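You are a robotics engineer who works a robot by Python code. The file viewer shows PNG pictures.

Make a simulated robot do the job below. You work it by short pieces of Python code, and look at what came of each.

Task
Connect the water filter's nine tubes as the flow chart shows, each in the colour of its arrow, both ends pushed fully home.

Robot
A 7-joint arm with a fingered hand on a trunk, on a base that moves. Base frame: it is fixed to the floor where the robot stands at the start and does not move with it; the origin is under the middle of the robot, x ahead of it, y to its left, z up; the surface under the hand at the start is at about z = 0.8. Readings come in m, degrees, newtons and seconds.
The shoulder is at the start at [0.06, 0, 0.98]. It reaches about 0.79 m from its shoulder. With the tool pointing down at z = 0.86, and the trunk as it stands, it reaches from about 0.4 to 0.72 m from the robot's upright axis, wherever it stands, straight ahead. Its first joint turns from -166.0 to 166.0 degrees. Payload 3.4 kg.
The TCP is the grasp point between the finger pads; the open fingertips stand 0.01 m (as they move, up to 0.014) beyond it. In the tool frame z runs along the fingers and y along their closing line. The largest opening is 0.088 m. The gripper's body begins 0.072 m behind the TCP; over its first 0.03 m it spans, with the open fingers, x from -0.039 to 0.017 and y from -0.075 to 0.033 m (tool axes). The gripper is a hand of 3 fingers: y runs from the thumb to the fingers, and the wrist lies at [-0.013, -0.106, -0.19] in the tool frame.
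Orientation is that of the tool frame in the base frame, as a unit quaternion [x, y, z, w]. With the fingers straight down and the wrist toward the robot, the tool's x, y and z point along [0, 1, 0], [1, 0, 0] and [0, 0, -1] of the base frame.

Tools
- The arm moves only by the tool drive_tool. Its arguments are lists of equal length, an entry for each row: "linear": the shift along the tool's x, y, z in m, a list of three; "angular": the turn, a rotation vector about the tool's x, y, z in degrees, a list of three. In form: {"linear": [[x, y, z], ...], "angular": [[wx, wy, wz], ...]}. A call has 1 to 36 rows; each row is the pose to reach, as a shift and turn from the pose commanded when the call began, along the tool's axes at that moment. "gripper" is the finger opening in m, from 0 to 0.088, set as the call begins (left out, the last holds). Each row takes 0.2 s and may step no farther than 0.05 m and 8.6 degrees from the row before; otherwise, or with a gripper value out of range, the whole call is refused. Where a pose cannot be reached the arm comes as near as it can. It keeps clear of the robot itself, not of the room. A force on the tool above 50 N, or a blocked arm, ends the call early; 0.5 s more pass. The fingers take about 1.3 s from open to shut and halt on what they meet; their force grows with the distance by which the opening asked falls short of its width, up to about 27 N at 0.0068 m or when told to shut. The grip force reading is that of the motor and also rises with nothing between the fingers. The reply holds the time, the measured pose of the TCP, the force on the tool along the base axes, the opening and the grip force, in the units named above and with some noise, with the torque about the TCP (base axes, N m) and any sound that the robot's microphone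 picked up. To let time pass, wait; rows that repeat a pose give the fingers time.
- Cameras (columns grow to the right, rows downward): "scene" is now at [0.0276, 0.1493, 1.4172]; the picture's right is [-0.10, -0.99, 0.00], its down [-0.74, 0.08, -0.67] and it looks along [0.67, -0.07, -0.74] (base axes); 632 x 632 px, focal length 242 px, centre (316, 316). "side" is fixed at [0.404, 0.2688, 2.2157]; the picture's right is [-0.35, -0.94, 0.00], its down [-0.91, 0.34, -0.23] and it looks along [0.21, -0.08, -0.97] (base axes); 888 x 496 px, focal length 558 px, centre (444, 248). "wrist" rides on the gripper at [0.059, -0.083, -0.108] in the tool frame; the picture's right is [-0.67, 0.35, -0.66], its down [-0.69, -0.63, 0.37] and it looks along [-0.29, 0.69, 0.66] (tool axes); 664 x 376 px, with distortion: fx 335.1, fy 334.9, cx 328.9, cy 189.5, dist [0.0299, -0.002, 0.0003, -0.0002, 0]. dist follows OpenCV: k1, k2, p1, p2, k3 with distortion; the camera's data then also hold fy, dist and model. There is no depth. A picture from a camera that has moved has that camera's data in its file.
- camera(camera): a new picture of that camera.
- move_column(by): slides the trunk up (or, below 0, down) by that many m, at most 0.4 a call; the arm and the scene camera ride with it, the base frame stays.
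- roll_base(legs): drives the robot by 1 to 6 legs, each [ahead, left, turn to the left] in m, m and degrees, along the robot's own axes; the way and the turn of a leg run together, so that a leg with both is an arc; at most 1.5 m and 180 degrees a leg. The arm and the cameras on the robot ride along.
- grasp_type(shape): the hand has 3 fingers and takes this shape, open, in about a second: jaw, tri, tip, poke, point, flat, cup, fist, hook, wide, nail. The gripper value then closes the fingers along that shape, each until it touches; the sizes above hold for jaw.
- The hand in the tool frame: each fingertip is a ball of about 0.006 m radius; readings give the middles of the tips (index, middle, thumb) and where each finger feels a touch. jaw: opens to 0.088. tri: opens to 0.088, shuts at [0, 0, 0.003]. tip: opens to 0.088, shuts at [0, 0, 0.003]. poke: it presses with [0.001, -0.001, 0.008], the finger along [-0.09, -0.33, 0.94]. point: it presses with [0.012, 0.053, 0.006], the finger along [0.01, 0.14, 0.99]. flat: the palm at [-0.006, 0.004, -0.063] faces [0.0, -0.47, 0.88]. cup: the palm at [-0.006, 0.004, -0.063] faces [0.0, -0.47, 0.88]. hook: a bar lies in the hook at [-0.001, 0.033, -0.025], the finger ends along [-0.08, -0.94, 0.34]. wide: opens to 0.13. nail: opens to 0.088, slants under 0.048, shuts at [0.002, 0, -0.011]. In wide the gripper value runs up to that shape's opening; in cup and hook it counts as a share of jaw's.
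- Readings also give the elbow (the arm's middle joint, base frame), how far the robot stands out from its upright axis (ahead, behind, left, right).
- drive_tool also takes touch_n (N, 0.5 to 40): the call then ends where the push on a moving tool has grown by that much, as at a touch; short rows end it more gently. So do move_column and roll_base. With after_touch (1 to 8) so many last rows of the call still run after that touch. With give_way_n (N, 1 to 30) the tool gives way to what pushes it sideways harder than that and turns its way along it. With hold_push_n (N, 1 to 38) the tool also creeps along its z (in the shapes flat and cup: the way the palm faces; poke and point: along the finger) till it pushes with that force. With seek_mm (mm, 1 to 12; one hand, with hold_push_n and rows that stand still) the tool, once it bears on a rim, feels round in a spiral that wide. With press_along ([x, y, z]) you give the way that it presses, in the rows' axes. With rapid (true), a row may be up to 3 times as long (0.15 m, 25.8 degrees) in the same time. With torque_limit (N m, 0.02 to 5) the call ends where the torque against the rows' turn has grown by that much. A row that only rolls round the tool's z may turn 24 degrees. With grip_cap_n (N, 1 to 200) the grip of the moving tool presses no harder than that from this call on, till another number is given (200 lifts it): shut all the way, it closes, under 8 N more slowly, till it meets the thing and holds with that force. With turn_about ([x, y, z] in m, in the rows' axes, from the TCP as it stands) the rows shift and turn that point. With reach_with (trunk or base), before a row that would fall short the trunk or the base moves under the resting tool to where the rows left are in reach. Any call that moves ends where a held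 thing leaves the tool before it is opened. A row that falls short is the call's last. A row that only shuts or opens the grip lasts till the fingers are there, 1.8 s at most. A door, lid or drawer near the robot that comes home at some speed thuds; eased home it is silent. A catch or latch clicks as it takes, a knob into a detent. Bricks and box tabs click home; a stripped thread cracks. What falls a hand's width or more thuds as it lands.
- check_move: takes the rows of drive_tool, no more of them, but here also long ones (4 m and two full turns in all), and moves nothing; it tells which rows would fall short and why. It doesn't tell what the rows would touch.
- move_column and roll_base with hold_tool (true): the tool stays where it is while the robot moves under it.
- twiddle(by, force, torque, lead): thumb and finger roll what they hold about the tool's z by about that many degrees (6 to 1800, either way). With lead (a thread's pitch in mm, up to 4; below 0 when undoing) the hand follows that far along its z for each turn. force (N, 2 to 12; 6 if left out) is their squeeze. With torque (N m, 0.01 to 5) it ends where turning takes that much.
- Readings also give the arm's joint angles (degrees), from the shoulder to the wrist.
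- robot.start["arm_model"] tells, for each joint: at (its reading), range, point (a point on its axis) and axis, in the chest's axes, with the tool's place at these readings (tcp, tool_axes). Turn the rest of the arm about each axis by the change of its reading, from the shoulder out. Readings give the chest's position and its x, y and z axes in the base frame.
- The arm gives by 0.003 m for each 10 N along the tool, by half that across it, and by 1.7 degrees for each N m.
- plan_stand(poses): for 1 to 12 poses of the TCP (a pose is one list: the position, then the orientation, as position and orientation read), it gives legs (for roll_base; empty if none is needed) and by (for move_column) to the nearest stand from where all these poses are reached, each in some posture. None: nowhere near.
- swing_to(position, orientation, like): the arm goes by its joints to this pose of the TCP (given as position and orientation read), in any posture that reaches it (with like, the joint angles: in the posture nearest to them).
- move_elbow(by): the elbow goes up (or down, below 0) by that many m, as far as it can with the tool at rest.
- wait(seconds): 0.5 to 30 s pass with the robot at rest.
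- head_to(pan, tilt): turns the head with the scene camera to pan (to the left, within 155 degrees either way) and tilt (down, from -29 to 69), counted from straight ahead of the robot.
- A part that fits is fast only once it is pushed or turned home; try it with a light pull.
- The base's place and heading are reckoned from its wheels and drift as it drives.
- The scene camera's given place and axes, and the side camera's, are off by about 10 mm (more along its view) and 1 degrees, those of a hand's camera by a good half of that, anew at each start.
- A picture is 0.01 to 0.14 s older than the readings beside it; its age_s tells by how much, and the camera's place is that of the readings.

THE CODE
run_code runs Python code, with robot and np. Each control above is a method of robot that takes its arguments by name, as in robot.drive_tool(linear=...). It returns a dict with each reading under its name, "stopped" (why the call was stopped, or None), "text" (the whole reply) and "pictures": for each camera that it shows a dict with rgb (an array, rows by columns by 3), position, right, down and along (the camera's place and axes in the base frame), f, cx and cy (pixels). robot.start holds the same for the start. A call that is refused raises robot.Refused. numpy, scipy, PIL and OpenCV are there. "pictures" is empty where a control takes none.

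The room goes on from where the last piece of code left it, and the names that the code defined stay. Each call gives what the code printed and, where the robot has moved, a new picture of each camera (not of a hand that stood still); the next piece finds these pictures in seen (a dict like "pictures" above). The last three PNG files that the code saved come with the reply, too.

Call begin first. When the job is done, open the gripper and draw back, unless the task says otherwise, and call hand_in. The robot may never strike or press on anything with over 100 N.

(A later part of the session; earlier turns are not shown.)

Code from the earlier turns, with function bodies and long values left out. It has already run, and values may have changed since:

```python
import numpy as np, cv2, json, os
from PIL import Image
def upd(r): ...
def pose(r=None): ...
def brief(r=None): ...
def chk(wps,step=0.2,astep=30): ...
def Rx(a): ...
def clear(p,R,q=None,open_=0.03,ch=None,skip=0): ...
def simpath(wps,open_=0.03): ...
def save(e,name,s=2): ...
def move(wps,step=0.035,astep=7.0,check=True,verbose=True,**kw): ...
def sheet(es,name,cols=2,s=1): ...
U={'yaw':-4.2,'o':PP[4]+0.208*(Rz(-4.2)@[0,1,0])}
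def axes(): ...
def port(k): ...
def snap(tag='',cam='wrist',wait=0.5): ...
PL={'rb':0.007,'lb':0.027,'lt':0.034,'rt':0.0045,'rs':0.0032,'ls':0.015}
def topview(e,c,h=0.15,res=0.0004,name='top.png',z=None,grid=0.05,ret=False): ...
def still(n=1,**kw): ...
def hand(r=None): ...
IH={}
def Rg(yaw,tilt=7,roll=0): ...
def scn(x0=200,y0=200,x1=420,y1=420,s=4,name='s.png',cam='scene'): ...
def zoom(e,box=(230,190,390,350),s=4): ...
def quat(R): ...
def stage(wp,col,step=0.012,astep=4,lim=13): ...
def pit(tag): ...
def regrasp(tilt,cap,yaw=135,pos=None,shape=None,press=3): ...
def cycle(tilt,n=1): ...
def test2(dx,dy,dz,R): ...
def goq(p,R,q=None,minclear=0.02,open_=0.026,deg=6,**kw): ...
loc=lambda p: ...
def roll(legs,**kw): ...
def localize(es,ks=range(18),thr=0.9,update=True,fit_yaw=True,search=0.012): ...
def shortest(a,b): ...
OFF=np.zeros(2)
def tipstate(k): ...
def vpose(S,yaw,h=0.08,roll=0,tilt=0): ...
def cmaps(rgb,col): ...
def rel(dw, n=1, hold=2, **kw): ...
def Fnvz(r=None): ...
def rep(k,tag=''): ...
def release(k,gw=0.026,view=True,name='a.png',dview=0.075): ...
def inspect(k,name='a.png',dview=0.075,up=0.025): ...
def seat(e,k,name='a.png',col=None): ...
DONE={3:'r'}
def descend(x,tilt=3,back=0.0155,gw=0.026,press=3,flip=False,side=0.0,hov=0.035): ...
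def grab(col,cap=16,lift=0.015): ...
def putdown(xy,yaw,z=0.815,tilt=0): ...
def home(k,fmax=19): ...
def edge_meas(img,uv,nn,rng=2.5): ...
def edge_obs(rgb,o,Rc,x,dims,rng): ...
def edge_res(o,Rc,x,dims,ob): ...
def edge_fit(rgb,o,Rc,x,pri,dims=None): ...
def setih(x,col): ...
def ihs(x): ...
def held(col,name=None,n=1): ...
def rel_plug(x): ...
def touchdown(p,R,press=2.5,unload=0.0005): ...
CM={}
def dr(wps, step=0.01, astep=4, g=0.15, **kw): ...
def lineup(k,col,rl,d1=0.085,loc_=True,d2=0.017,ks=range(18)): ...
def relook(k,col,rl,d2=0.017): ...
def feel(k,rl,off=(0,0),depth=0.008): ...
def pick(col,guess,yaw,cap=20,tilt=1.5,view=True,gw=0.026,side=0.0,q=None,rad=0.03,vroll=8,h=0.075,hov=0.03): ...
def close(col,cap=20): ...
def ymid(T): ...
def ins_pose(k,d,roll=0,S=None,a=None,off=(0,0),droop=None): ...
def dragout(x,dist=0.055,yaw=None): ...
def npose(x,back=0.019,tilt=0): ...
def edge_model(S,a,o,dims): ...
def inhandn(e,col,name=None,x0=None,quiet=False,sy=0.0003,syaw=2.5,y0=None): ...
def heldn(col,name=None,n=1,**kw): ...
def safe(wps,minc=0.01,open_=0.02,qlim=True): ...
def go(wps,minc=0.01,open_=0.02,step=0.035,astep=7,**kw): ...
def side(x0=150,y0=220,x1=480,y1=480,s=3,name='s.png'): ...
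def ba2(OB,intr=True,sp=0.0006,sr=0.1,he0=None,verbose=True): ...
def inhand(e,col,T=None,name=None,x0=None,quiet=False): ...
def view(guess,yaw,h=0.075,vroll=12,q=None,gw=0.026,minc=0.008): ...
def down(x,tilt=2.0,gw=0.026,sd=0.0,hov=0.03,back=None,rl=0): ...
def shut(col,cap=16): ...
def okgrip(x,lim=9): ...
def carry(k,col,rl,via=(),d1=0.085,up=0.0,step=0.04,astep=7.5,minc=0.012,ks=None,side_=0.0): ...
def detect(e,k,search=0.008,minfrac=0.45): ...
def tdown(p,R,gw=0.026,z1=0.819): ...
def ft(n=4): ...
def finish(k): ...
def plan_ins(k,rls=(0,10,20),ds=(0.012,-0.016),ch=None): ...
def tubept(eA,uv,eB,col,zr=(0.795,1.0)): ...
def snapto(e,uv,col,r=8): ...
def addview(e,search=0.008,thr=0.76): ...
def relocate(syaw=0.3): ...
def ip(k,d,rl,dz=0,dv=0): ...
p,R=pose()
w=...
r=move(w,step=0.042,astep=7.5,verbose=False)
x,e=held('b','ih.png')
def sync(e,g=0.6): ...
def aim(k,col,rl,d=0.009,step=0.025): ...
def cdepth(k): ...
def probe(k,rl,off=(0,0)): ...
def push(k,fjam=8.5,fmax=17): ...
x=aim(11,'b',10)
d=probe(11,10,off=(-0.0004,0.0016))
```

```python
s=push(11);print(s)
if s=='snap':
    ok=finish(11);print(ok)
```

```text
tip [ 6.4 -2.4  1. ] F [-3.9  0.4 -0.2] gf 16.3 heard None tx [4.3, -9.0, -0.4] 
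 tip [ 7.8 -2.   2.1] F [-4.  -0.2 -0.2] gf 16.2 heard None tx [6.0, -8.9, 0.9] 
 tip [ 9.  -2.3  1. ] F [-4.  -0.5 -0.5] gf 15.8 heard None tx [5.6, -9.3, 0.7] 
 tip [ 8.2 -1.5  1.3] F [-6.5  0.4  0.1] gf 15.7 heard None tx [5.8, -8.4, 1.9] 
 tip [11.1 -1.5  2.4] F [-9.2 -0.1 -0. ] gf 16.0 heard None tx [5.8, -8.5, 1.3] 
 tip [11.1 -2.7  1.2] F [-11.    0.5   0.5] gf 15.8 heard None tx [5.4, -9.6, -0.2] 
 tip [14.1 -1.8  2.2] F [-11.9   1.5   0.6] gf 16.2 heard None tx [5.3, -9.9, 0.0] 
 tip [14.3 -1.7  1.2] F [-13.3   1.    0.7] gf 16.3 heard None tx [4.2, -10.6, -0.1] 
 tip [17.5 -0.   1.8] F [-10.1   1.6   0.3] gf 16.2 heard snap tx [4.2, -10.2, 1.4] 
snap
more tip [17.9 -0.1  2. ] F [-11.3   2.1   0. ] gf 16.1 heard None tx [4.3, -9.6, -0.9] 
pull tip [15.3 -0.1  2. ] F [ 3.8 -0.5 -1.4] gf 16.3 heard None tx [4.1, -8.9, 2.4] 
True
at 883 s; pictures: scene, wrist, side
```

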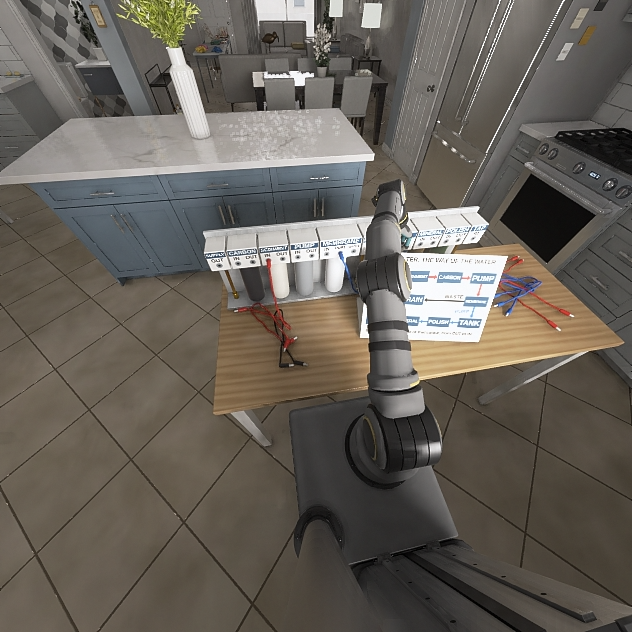

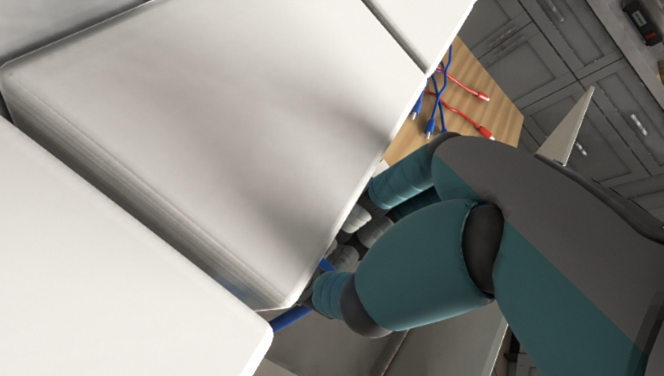

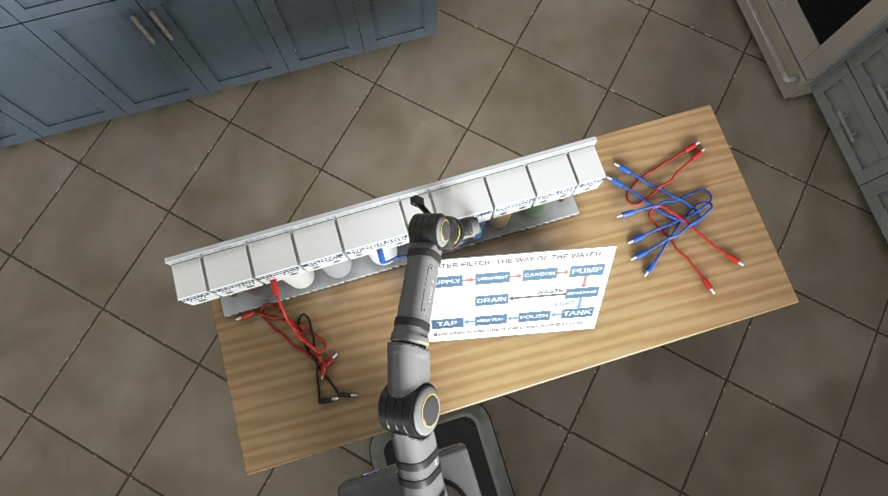

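```python
DONE[11]='b';OFF[:]=[-0.0006,0.0016]
def letgo(k,gw=0.026,up=0.075):
    N,V,Z=axes();still(3,gripper=gw);p1,R1=pose()
    w=[(p1-N*0.004-R1[:,2]*0.004,R1),(p1-N*0.010-R1[:,2]*0.03,R1),(p1-N*0.012-R1[:,2]*0.03+Z*(up-0.03),R1)]
    s=simpath(w,gw);assert s[0]['chart']>0.004,s
    r=move(w[:2],step=0.01,verbose=False,touch_n=5);assert not r['stopped'];move(w[2:],verbose=False)
def look(k,name='a.png',d=0.075,up=0.07,dv=0.035,yaw=8,tilt=17,rl=8):
    N,V,Z=axes();go((port(k)-N*d+Z*up+V*dv,Rg(U['yaw']+yaw,tilt,rl)),minc=0.006);e=snap('insp',wait=0.8);seat(e,k,name);print(addview(e));return e
letgo(11);e=look(11,up=0.085,d=0.09)
```

```text
[10, 12, 13, 14]
at 889 s; pictures: scene, wrist, side, a.png
```

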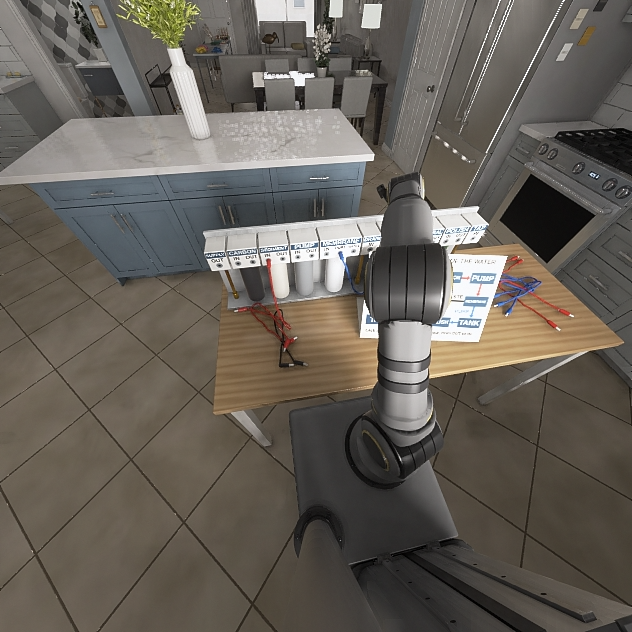

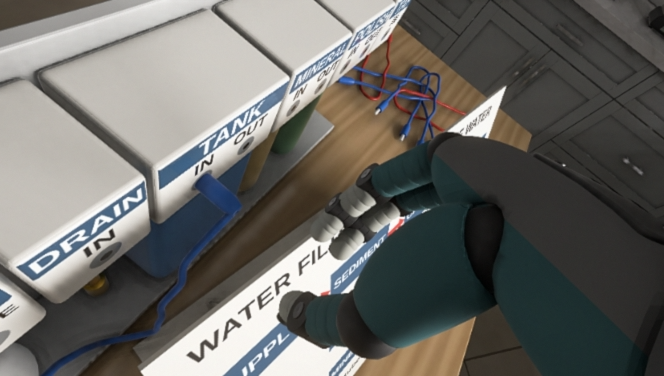

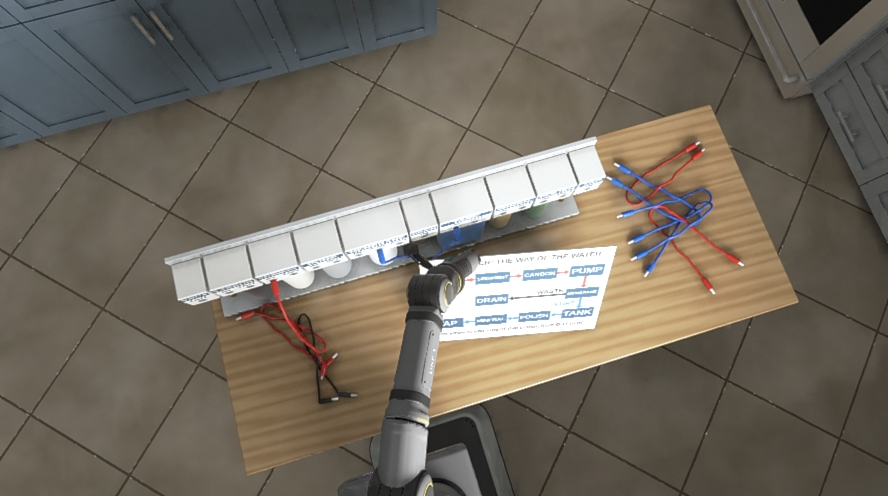

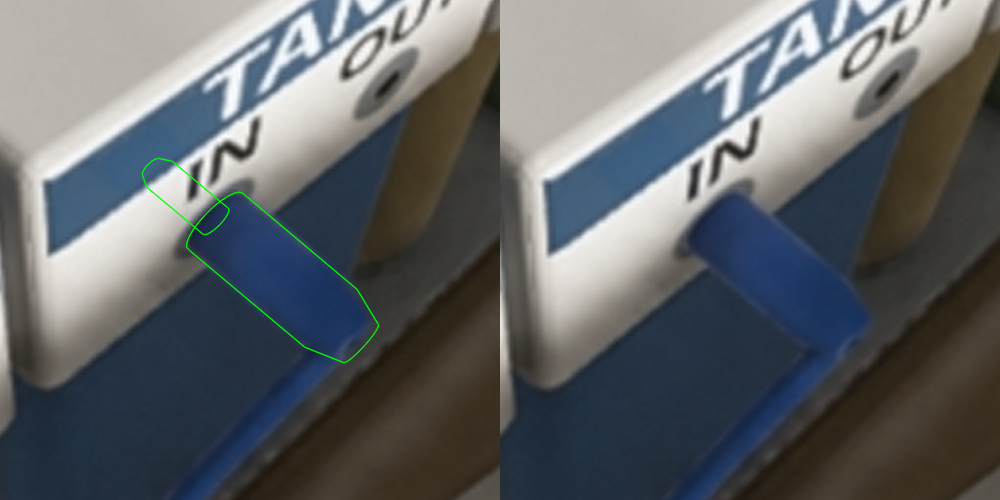

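```python
go([((0.57,0.30,1.11),Rg(25,10,15)),((0.52,0.46,1.02),Rg(70,5,22))],minc=0.02);eA=snap()
go(((0.50,0.45,0.93),Rg(80,0,25)),minc=0.02);eB=snap()
save(eA,'a.png',1.6);save(eB,'b.png',1.6);topview(eA,(0.58,0.57),0.18,0.0004)
```

```text
at 894 s; pictures: scene, wrist, side, a.png, b.png, top.png
```

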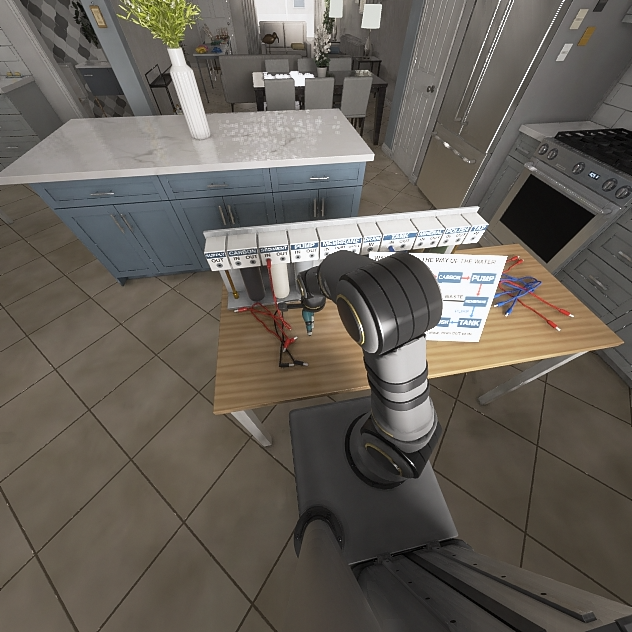

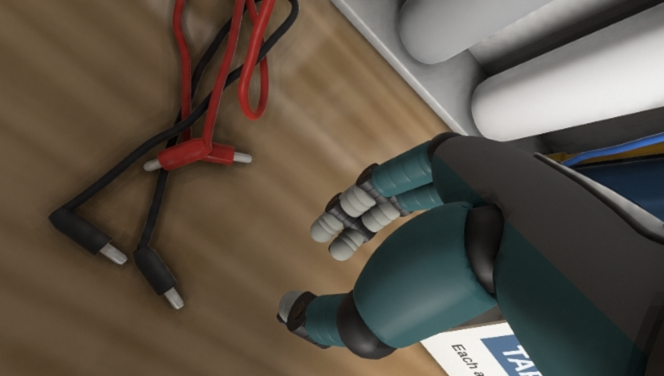

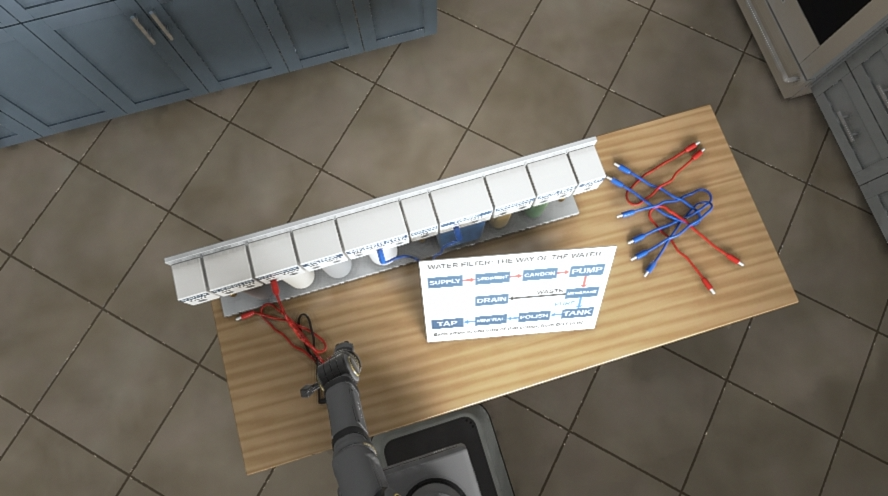

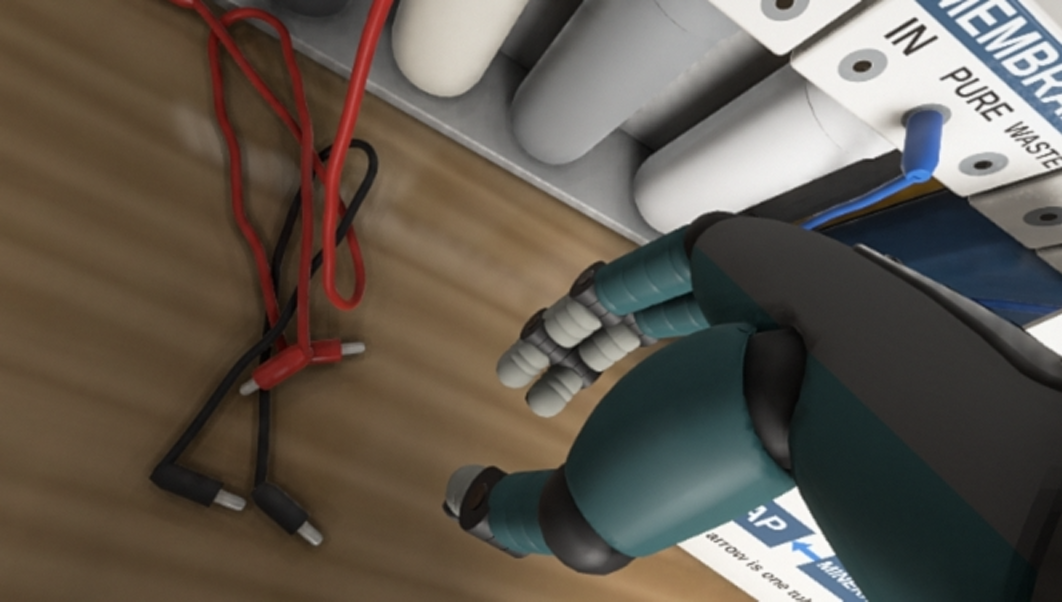

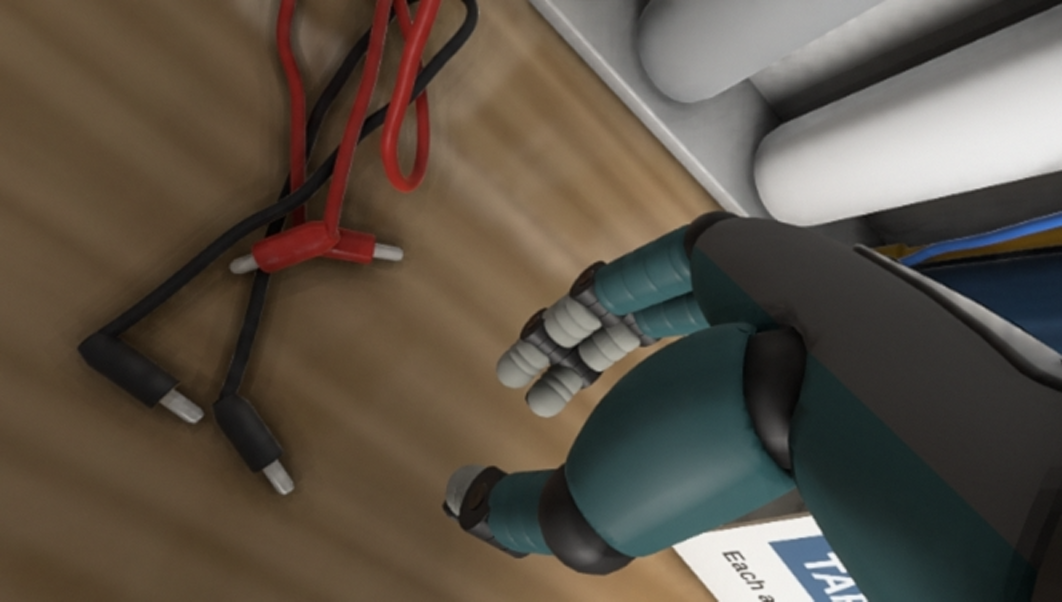

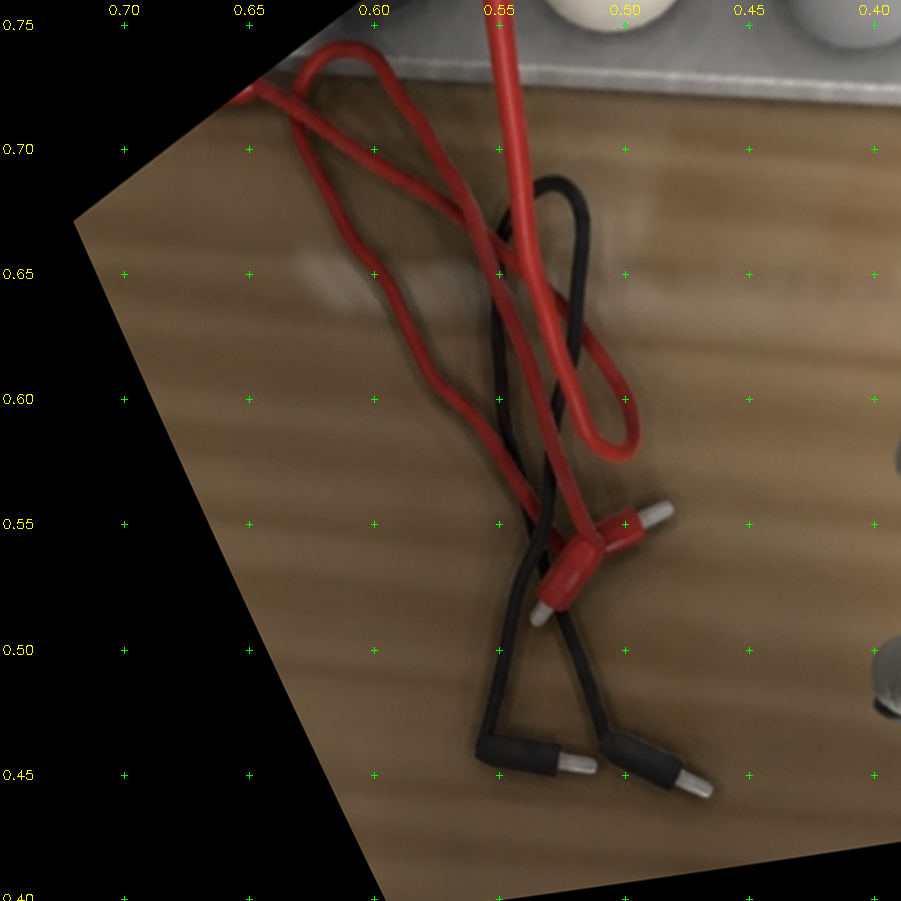

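```python
def darkpt(e,uv,r=5):
    g=e['pic']['rgb'].astype('f4').max(2);u,v=map(int,uv);w=g[v-r:v+r+1,u-r:u+r+1];m=w<(w.min()+np.median(w))/2+3;ys,xs=np.nonzero(m);return xs.mean()+u-r+0.5,ys.mean()+v-r+0.5
for uv in((368/1.6,180/1.6),(372/1.6,158/1.6),(358/1.6,203/1.6),(322/1.6,255/1.6),(290/1.6,305/1.6)):
    uv=snapto(eA,uv,'k',4);print('K',np.round(uv),tubept(eA,uv,eB,'k'))
for uv in((345/1.6,130/1.6),(334/1.6,190/1.6),(330/1.6,260/1.6),(345/1.6,303/1.6),(358/1.6,260/1.6)):
    uv=snapto(eA,uv,'r',4);print('B',np.round(uv),tubept(eA,uv,eB,'r'))
Image.fromarray(np.hstack([cmaps(eA['pic']['rgb'],'k')[0],cmaps(eB['pic']['rgb'],'k')[0]]).__mul__(255).astype('u1')).save('a.png')
```

```text
K [230. 113.] [([0.6488, 0.5173, 0.841], 92.5)]
K [233.  99.] [([0.6723, 0.52, 0.8235], 57.5)]
K [223. 126.] [([0.6342, 0.5186, 0.837], 85.0), ([0.6012, 0.5184, 0.92], 7.0)]
K [199. 162.] [([0.5965, 0.5265, 0.8195], 49.5)]
K [181. 191.] [([0.5643, 0.531, 0.8195], 50.0)]
B [216.  82.] []
B [208. 118.] [([0.6329, 0.5334, 0.843], 96.5)]
B [206. 162.] [([0.5868, 0.5202, 0.864], 138.5)]
B [215. 190.] [([0.5702, 0.5043, 0.8495], 34.0), ([0.5553, 0.5075, 0.9215], 25.5)]
B [223. 162.] [([0.6021, 0.5059, 0.831], 51.0)]
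at 894 s; pictures: a.png
```

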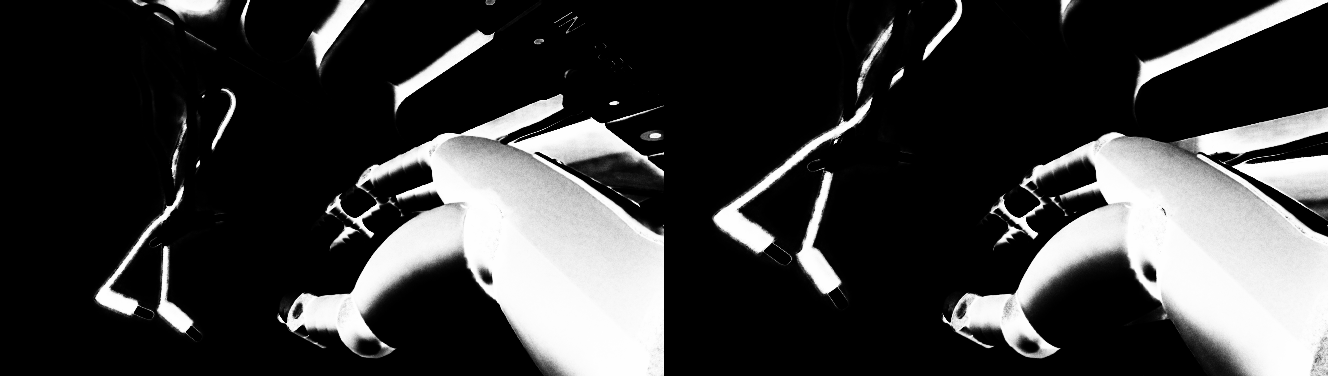

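```python
R=Rg(150,-5,18)
go([((0.56,0.44,0.92),Rg(120,0,22)),((0.655,0.47,0.875),R)],minc=0.01,gripper=0.018);eC=snap()
for uv in((368/1.6,180/1.6),(372/1.6,158/1.6),(362/1.6,146/1.6),(358/1.6,203/1.6)):
    uv=snapto(eA,uv,'k',4);print('K',np.round(uv),tubept(eA,uv,eC,'k'))
for uv in((345/1.6,130/1.6),(334/1.6,190/1.6),(330/1.6,260/1.6),(358/1.6,260/1.6)):
    uv=snapto(eA,uv,'r',4);print('B',np.round(uv),tubept(eA,uv,eC,'r'))
save(eC,'a.png',1.6)
```

```text
K [230. 113.] [([0.6501, 0.5173, 0.838], 15.5), ([0.6315, 0.5173, 0.8795], 3.5)]
K [233.  99.] [([0.6661, 0.5199, 0.836], 17.0), ([0.6535, 0.5198, 0.8615], 7.0)]
K [227.  92.] [([0.6759, 0.5276, 0.825], 36.0)]
K [223. 126.] [([0.6344, 0.5186, 0.8365], 18.5), ([0.6198, 0.5186, 0.873], 0.5), ([0.6181, 0.5185, 0.8775], 5.0), ([0.6163, 0.5185, 0.882], 0.5)]
B [216.  82.] [([0.6515, 0.5375, 0.8805], 10.0), ([0.6337, 0.5351, 0.9145], 10.0), ([0.6244, 0.5339, 0.9325], 20.0)]
B [208. 118.] [([0.6391, 0.5342, 0.8275], 25.0), ([0.6257, 0.5325, 0.861], 10.5), ([0.6109, 0.5307, 0.898], 5.5), ([0.603, 0.5298, 0.9175], 11.5)]
B [206. 162.] [([0.5882, 0.5202, 0.859], 12.5), ([0.5823, 0.5201, 0.8805], 13.5)]
B [223. 162.] [([0.603, 0.5058, 0.828], 18.5), ([0.5852, 0.508, 0.889], 9.0), ([0.5806, 0.5086, 0.9045], 10.0)]
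at 898 s; pictures: scene, wrist, side, a.png
```

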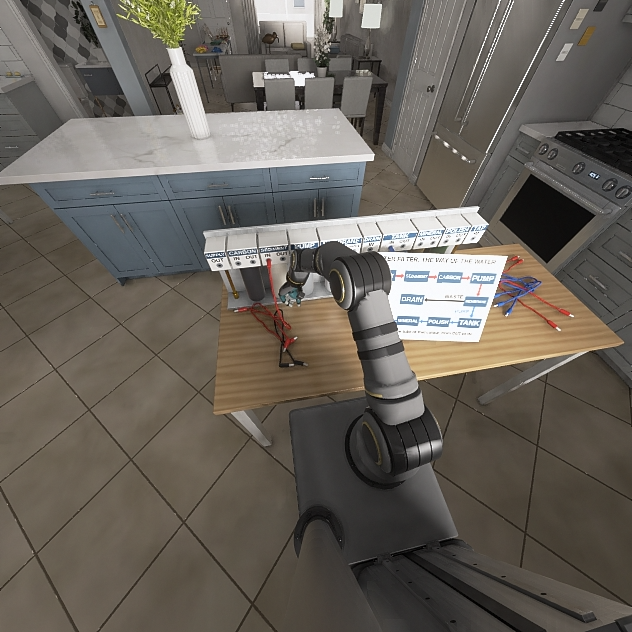

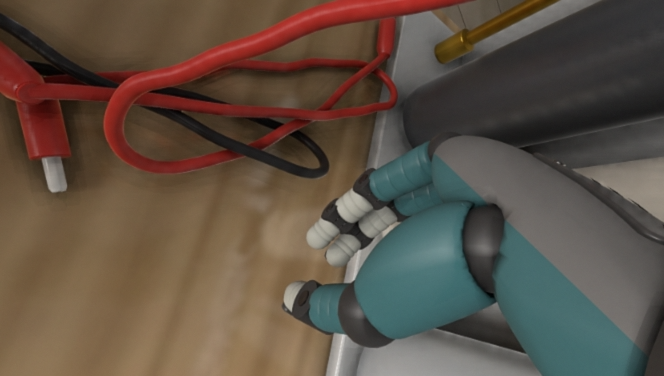

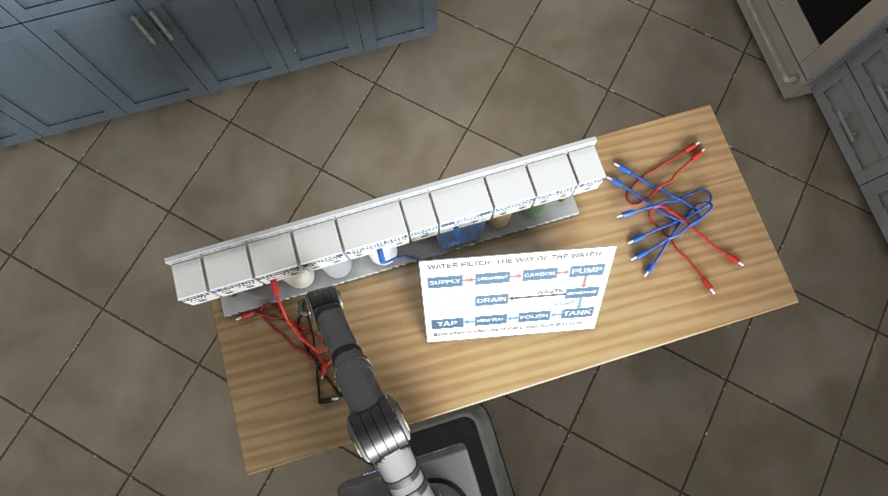

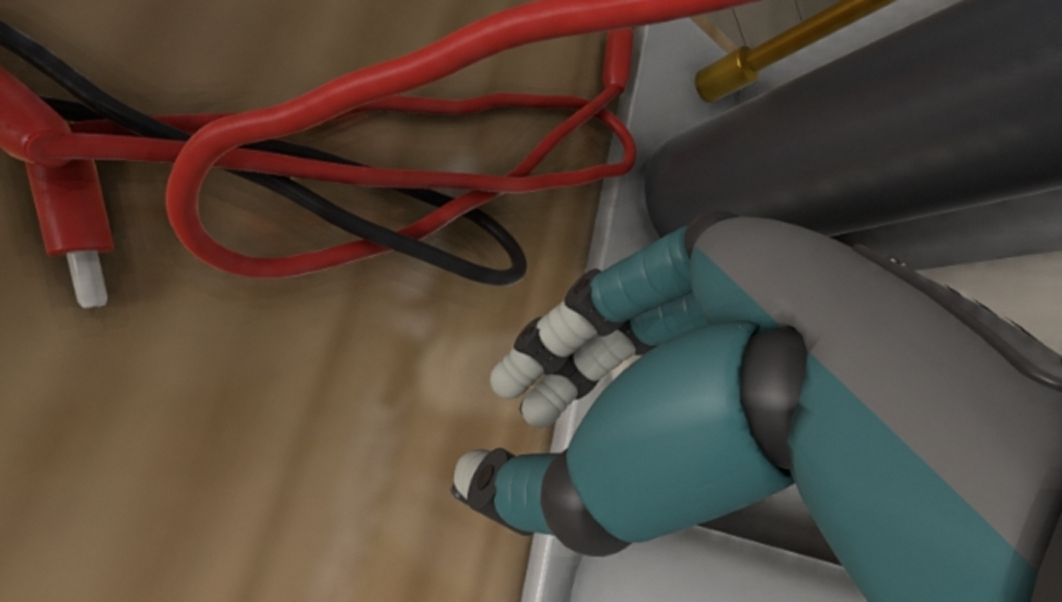

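```python
R=Rg(160,-8,24)
go([((0.659,0.508,0.858),R),((0.660,0.5195,0.835),R)],minc=0.006,open_=0.018,step=0.012)
e=snap();z1=zoom(e)
still(3,gripper=0,grip_cap_n=8);hand();e=snap();z2=zoom(e)
go([((0.665,0.49,0.86),R),((0.655,0.44,0.91),Rg(145,-5,24))],minc=0.006,step=0.012);brief()
sheet([z1,z2],'a.png',2);scn(200,240,380,400,5)
```

```text
w 0.0 gf 7.8 tips [[0.0051, 0.0005, 0.0035], [-0.0099, -0.0006, 0.0031], [-0.0003, -0.0052, 0.0037]] touch None stop None snd []
t 907.2 p [0.6547 0.4392 0.9103] x [-0.837  0.541 -0.085] z [-0.159 -0.388 -0.908] F [-0.3, 0.2, 0.4] w 0.0 gf 7.9 q [-11.1, 45.9, -1.6, 76.3, 10.8, 46.5, -57.0] stop None
at 908 s; pictures: scene, wrist, side, a.png, s.png
```

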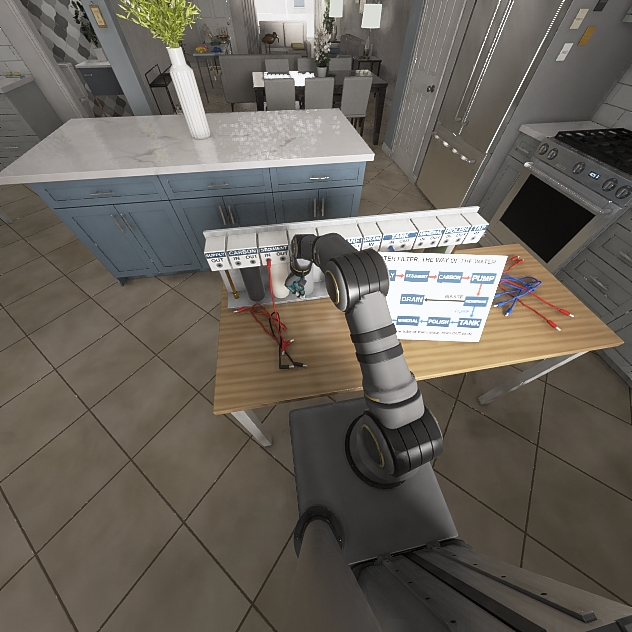

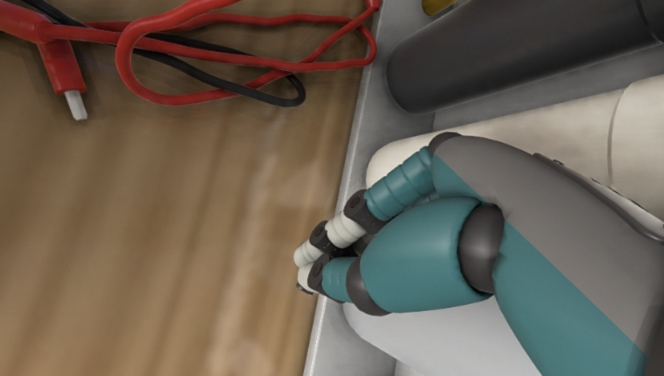

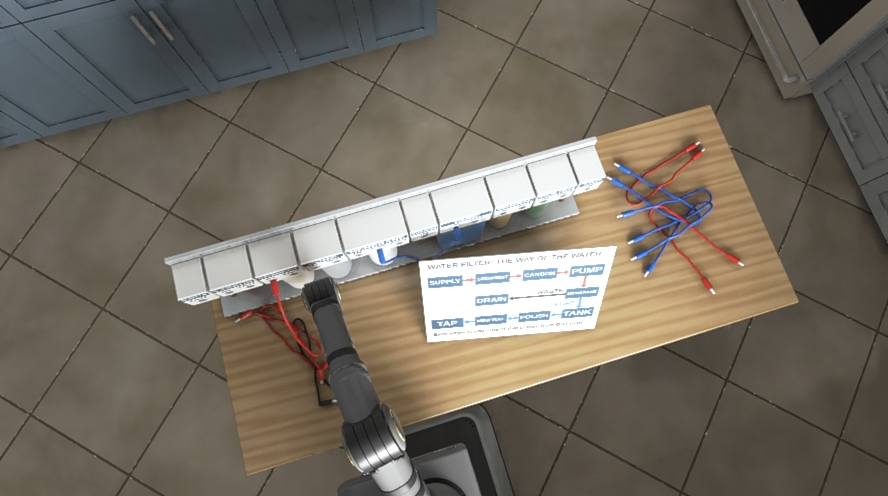

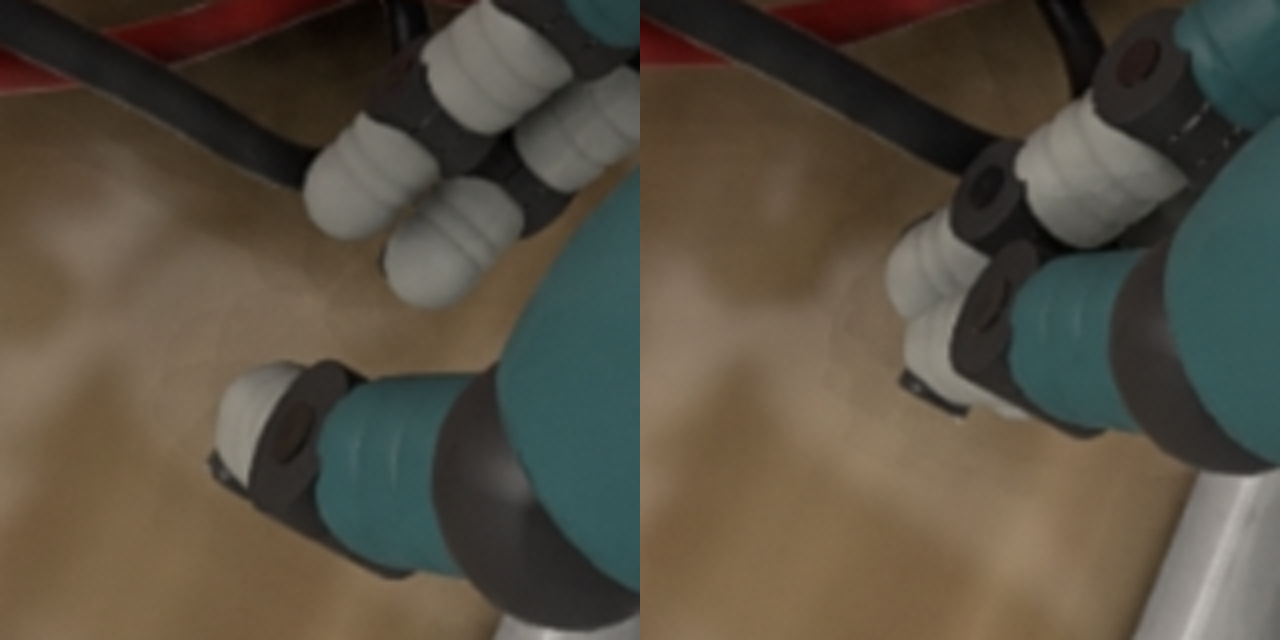

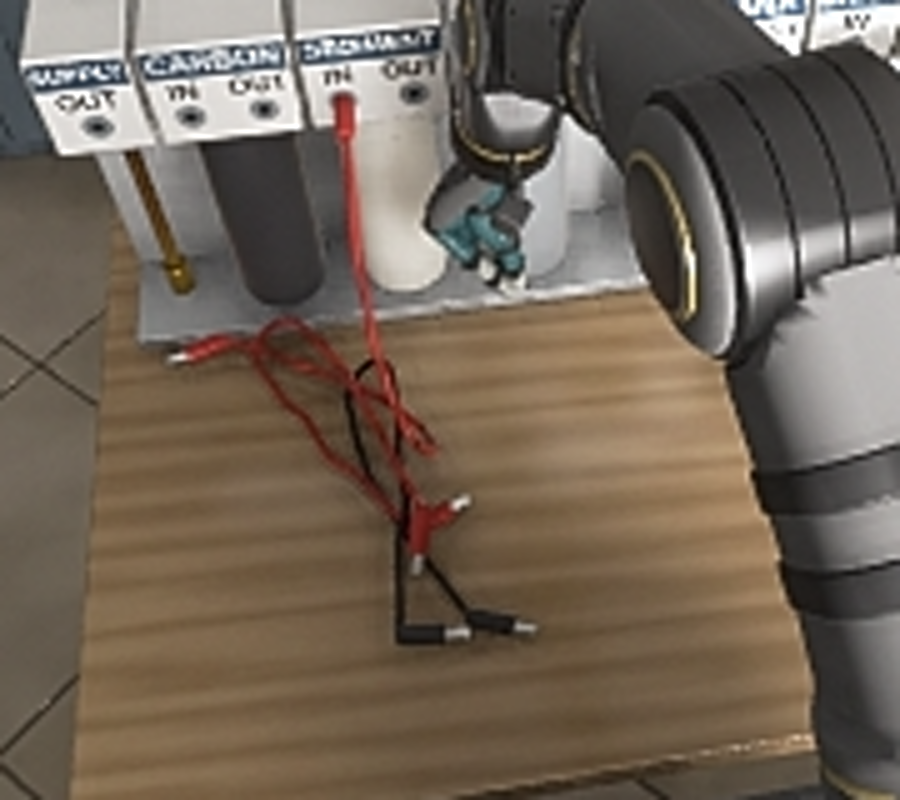

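```python
eA=snap();still(2,gripper=0.028)
R=Rg(160,-8,22)
go((np.array([0.66,0.525,0.835])-R[:,2]*0.04,R),minc=0.006,open_=0.028,step=0.02);eC=snap()
for uv in((250,92),(270,100),(285,103),(298,100)):
    uv=snapto(eA,uv,'k',4);print('K',np.round(uv),tubept(eA,uv,eC,'k'))
save(eC,'a.png',1.6)
```

```text
K [250.  93.] [([0.632, 0.5329, 0.8325], 14.0)]
K [271. 100.] [([0.6454, 0.5325, 0.8335], 13.5)]
K [286. 103.] [([0.6553, 0.5336, 0.8345], 11.5)]
K [298. 101.] [([0.6653, 0.5395, 0.8315], 15.5)]
at 915 s; pictures: scene, wrist, side, a.png
```

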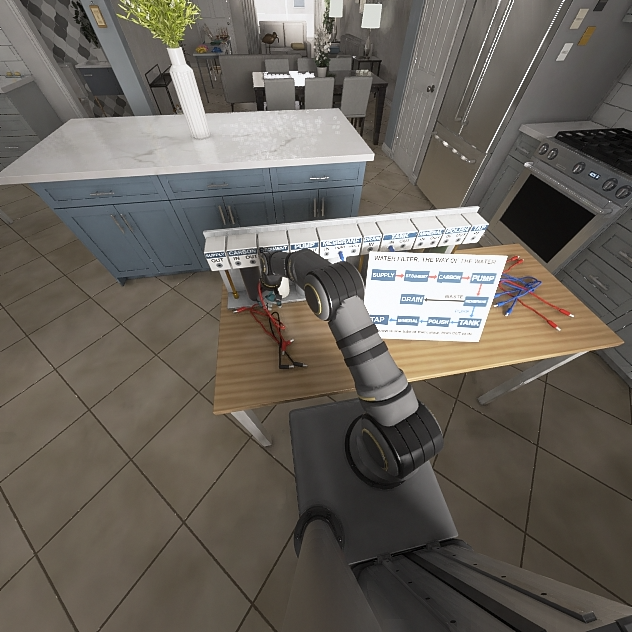

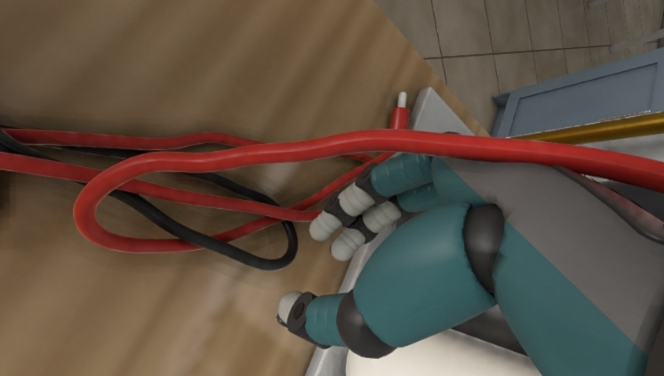

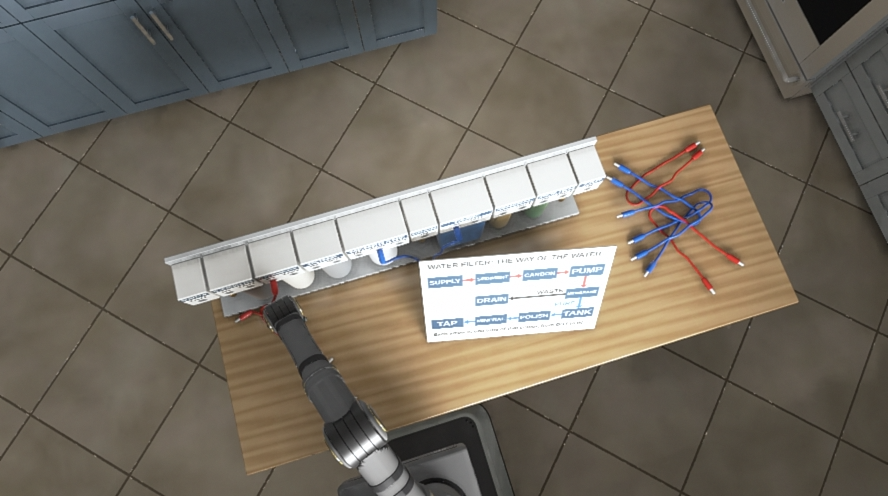

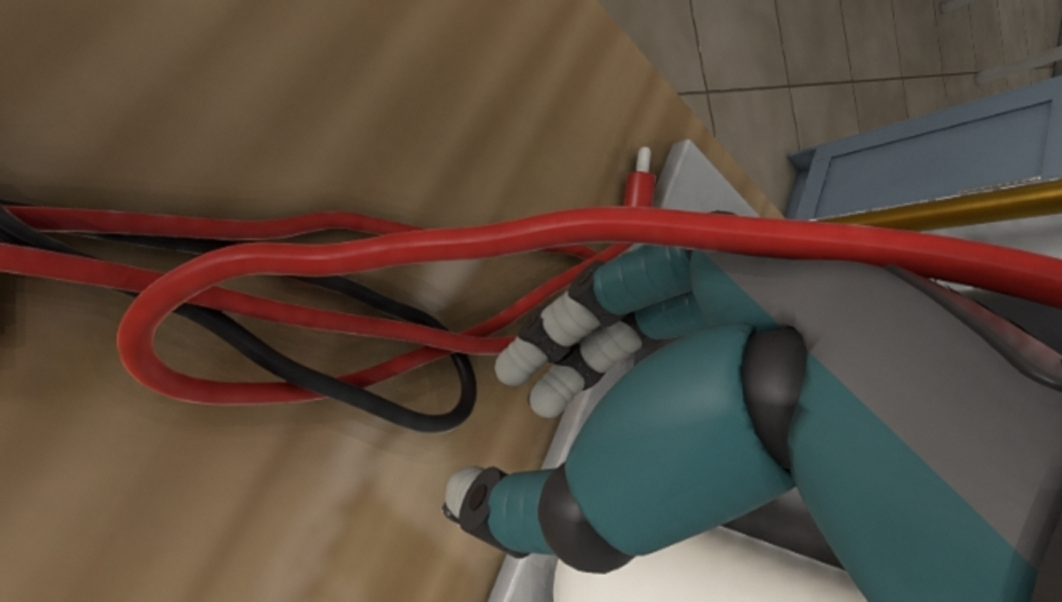

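```python
def pinch(P,R,gw=0.022,deep=0.001,pre=0.028,minc=0.002):
    P=np.array(P,float);p=P+R[:,2]*deep
    go([(p-R[:,2]*pre,R),(p,R)],minc=minc,open_=gw,step=0.012,gripper=gw);e=snap();z1=zoom(e)
    still(3,gripper=0,grip_cap_n=8);e=snap();sheet([z1,zoom(e)],'a.png',2);hand()
pinch((0.653,0.5335,0.8345),Rg(162,-8,22))
```

```text
w 0.0 gf 7.5 tips [[0.0057, 0.0037, 0.004], [-0.0091, 0.0, 0.0024], [-0.0003, -0.0047, 0.0034]] touch None stop None snd []
at 920 s; pictures: scene, wrist, side, a.png
```

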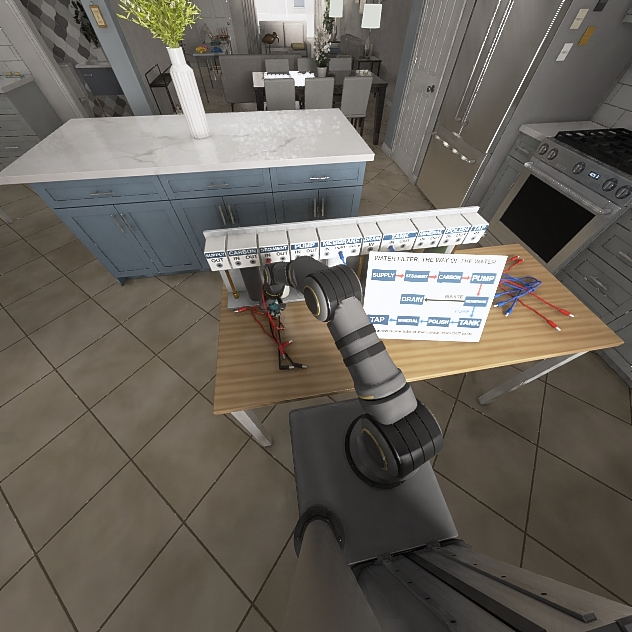

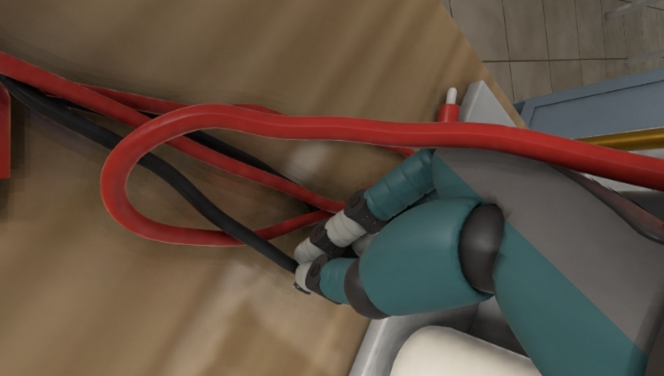

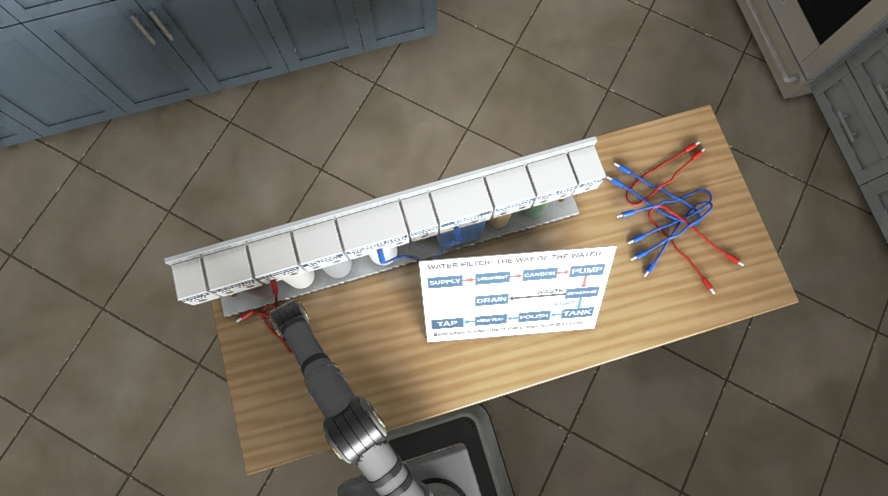

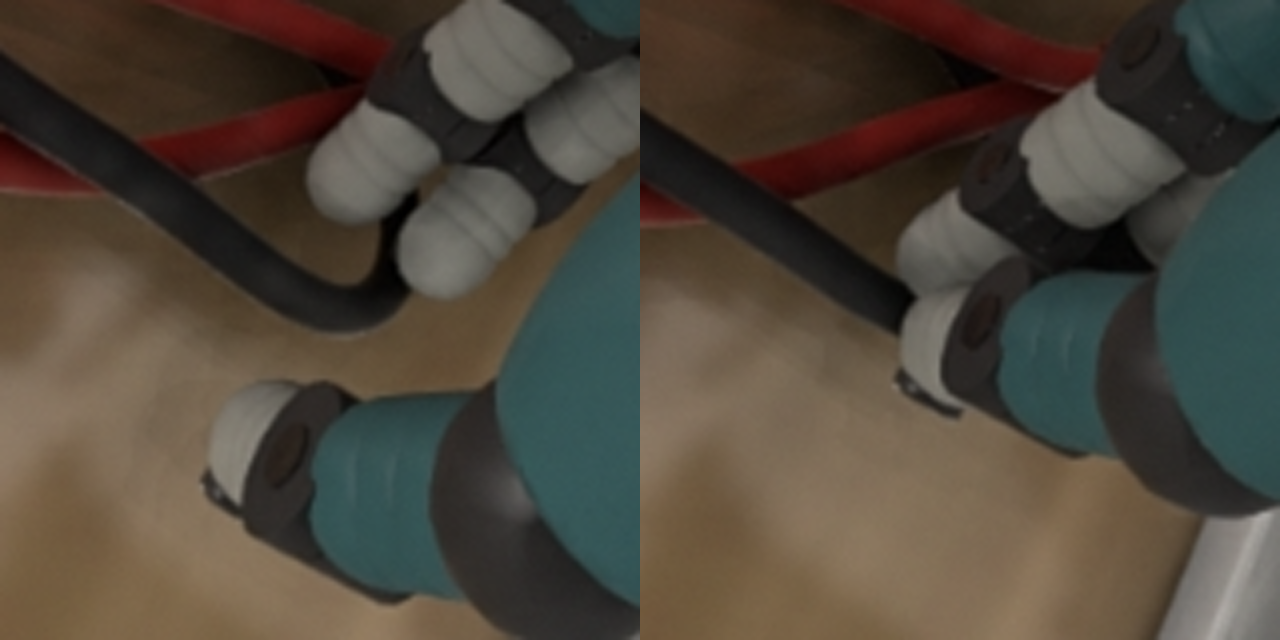

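```python
still(3,gripper=0.022);p,R=pose()
go((p+R[:,2]*0.012+R[:,0]*0.002,R),minc=0.002,open_=0.022,step=0.006);e=snap();z1=zoom(e)
still(3,gripper=0,grip_cap_n=8);e=snap();sheet([z1,zoom(e)],'a.png',2);hand()
```

```text
w 0.0001 gf 7.7 tips [[0.005, -0.0037, 0.0009], [-0.0091, 0.0012, 0.0029], [-0.0008, -0.0019, 0.0019]] touch None stop None snd []
at 926 s; pictures: scene, wrist, side, a.png
```

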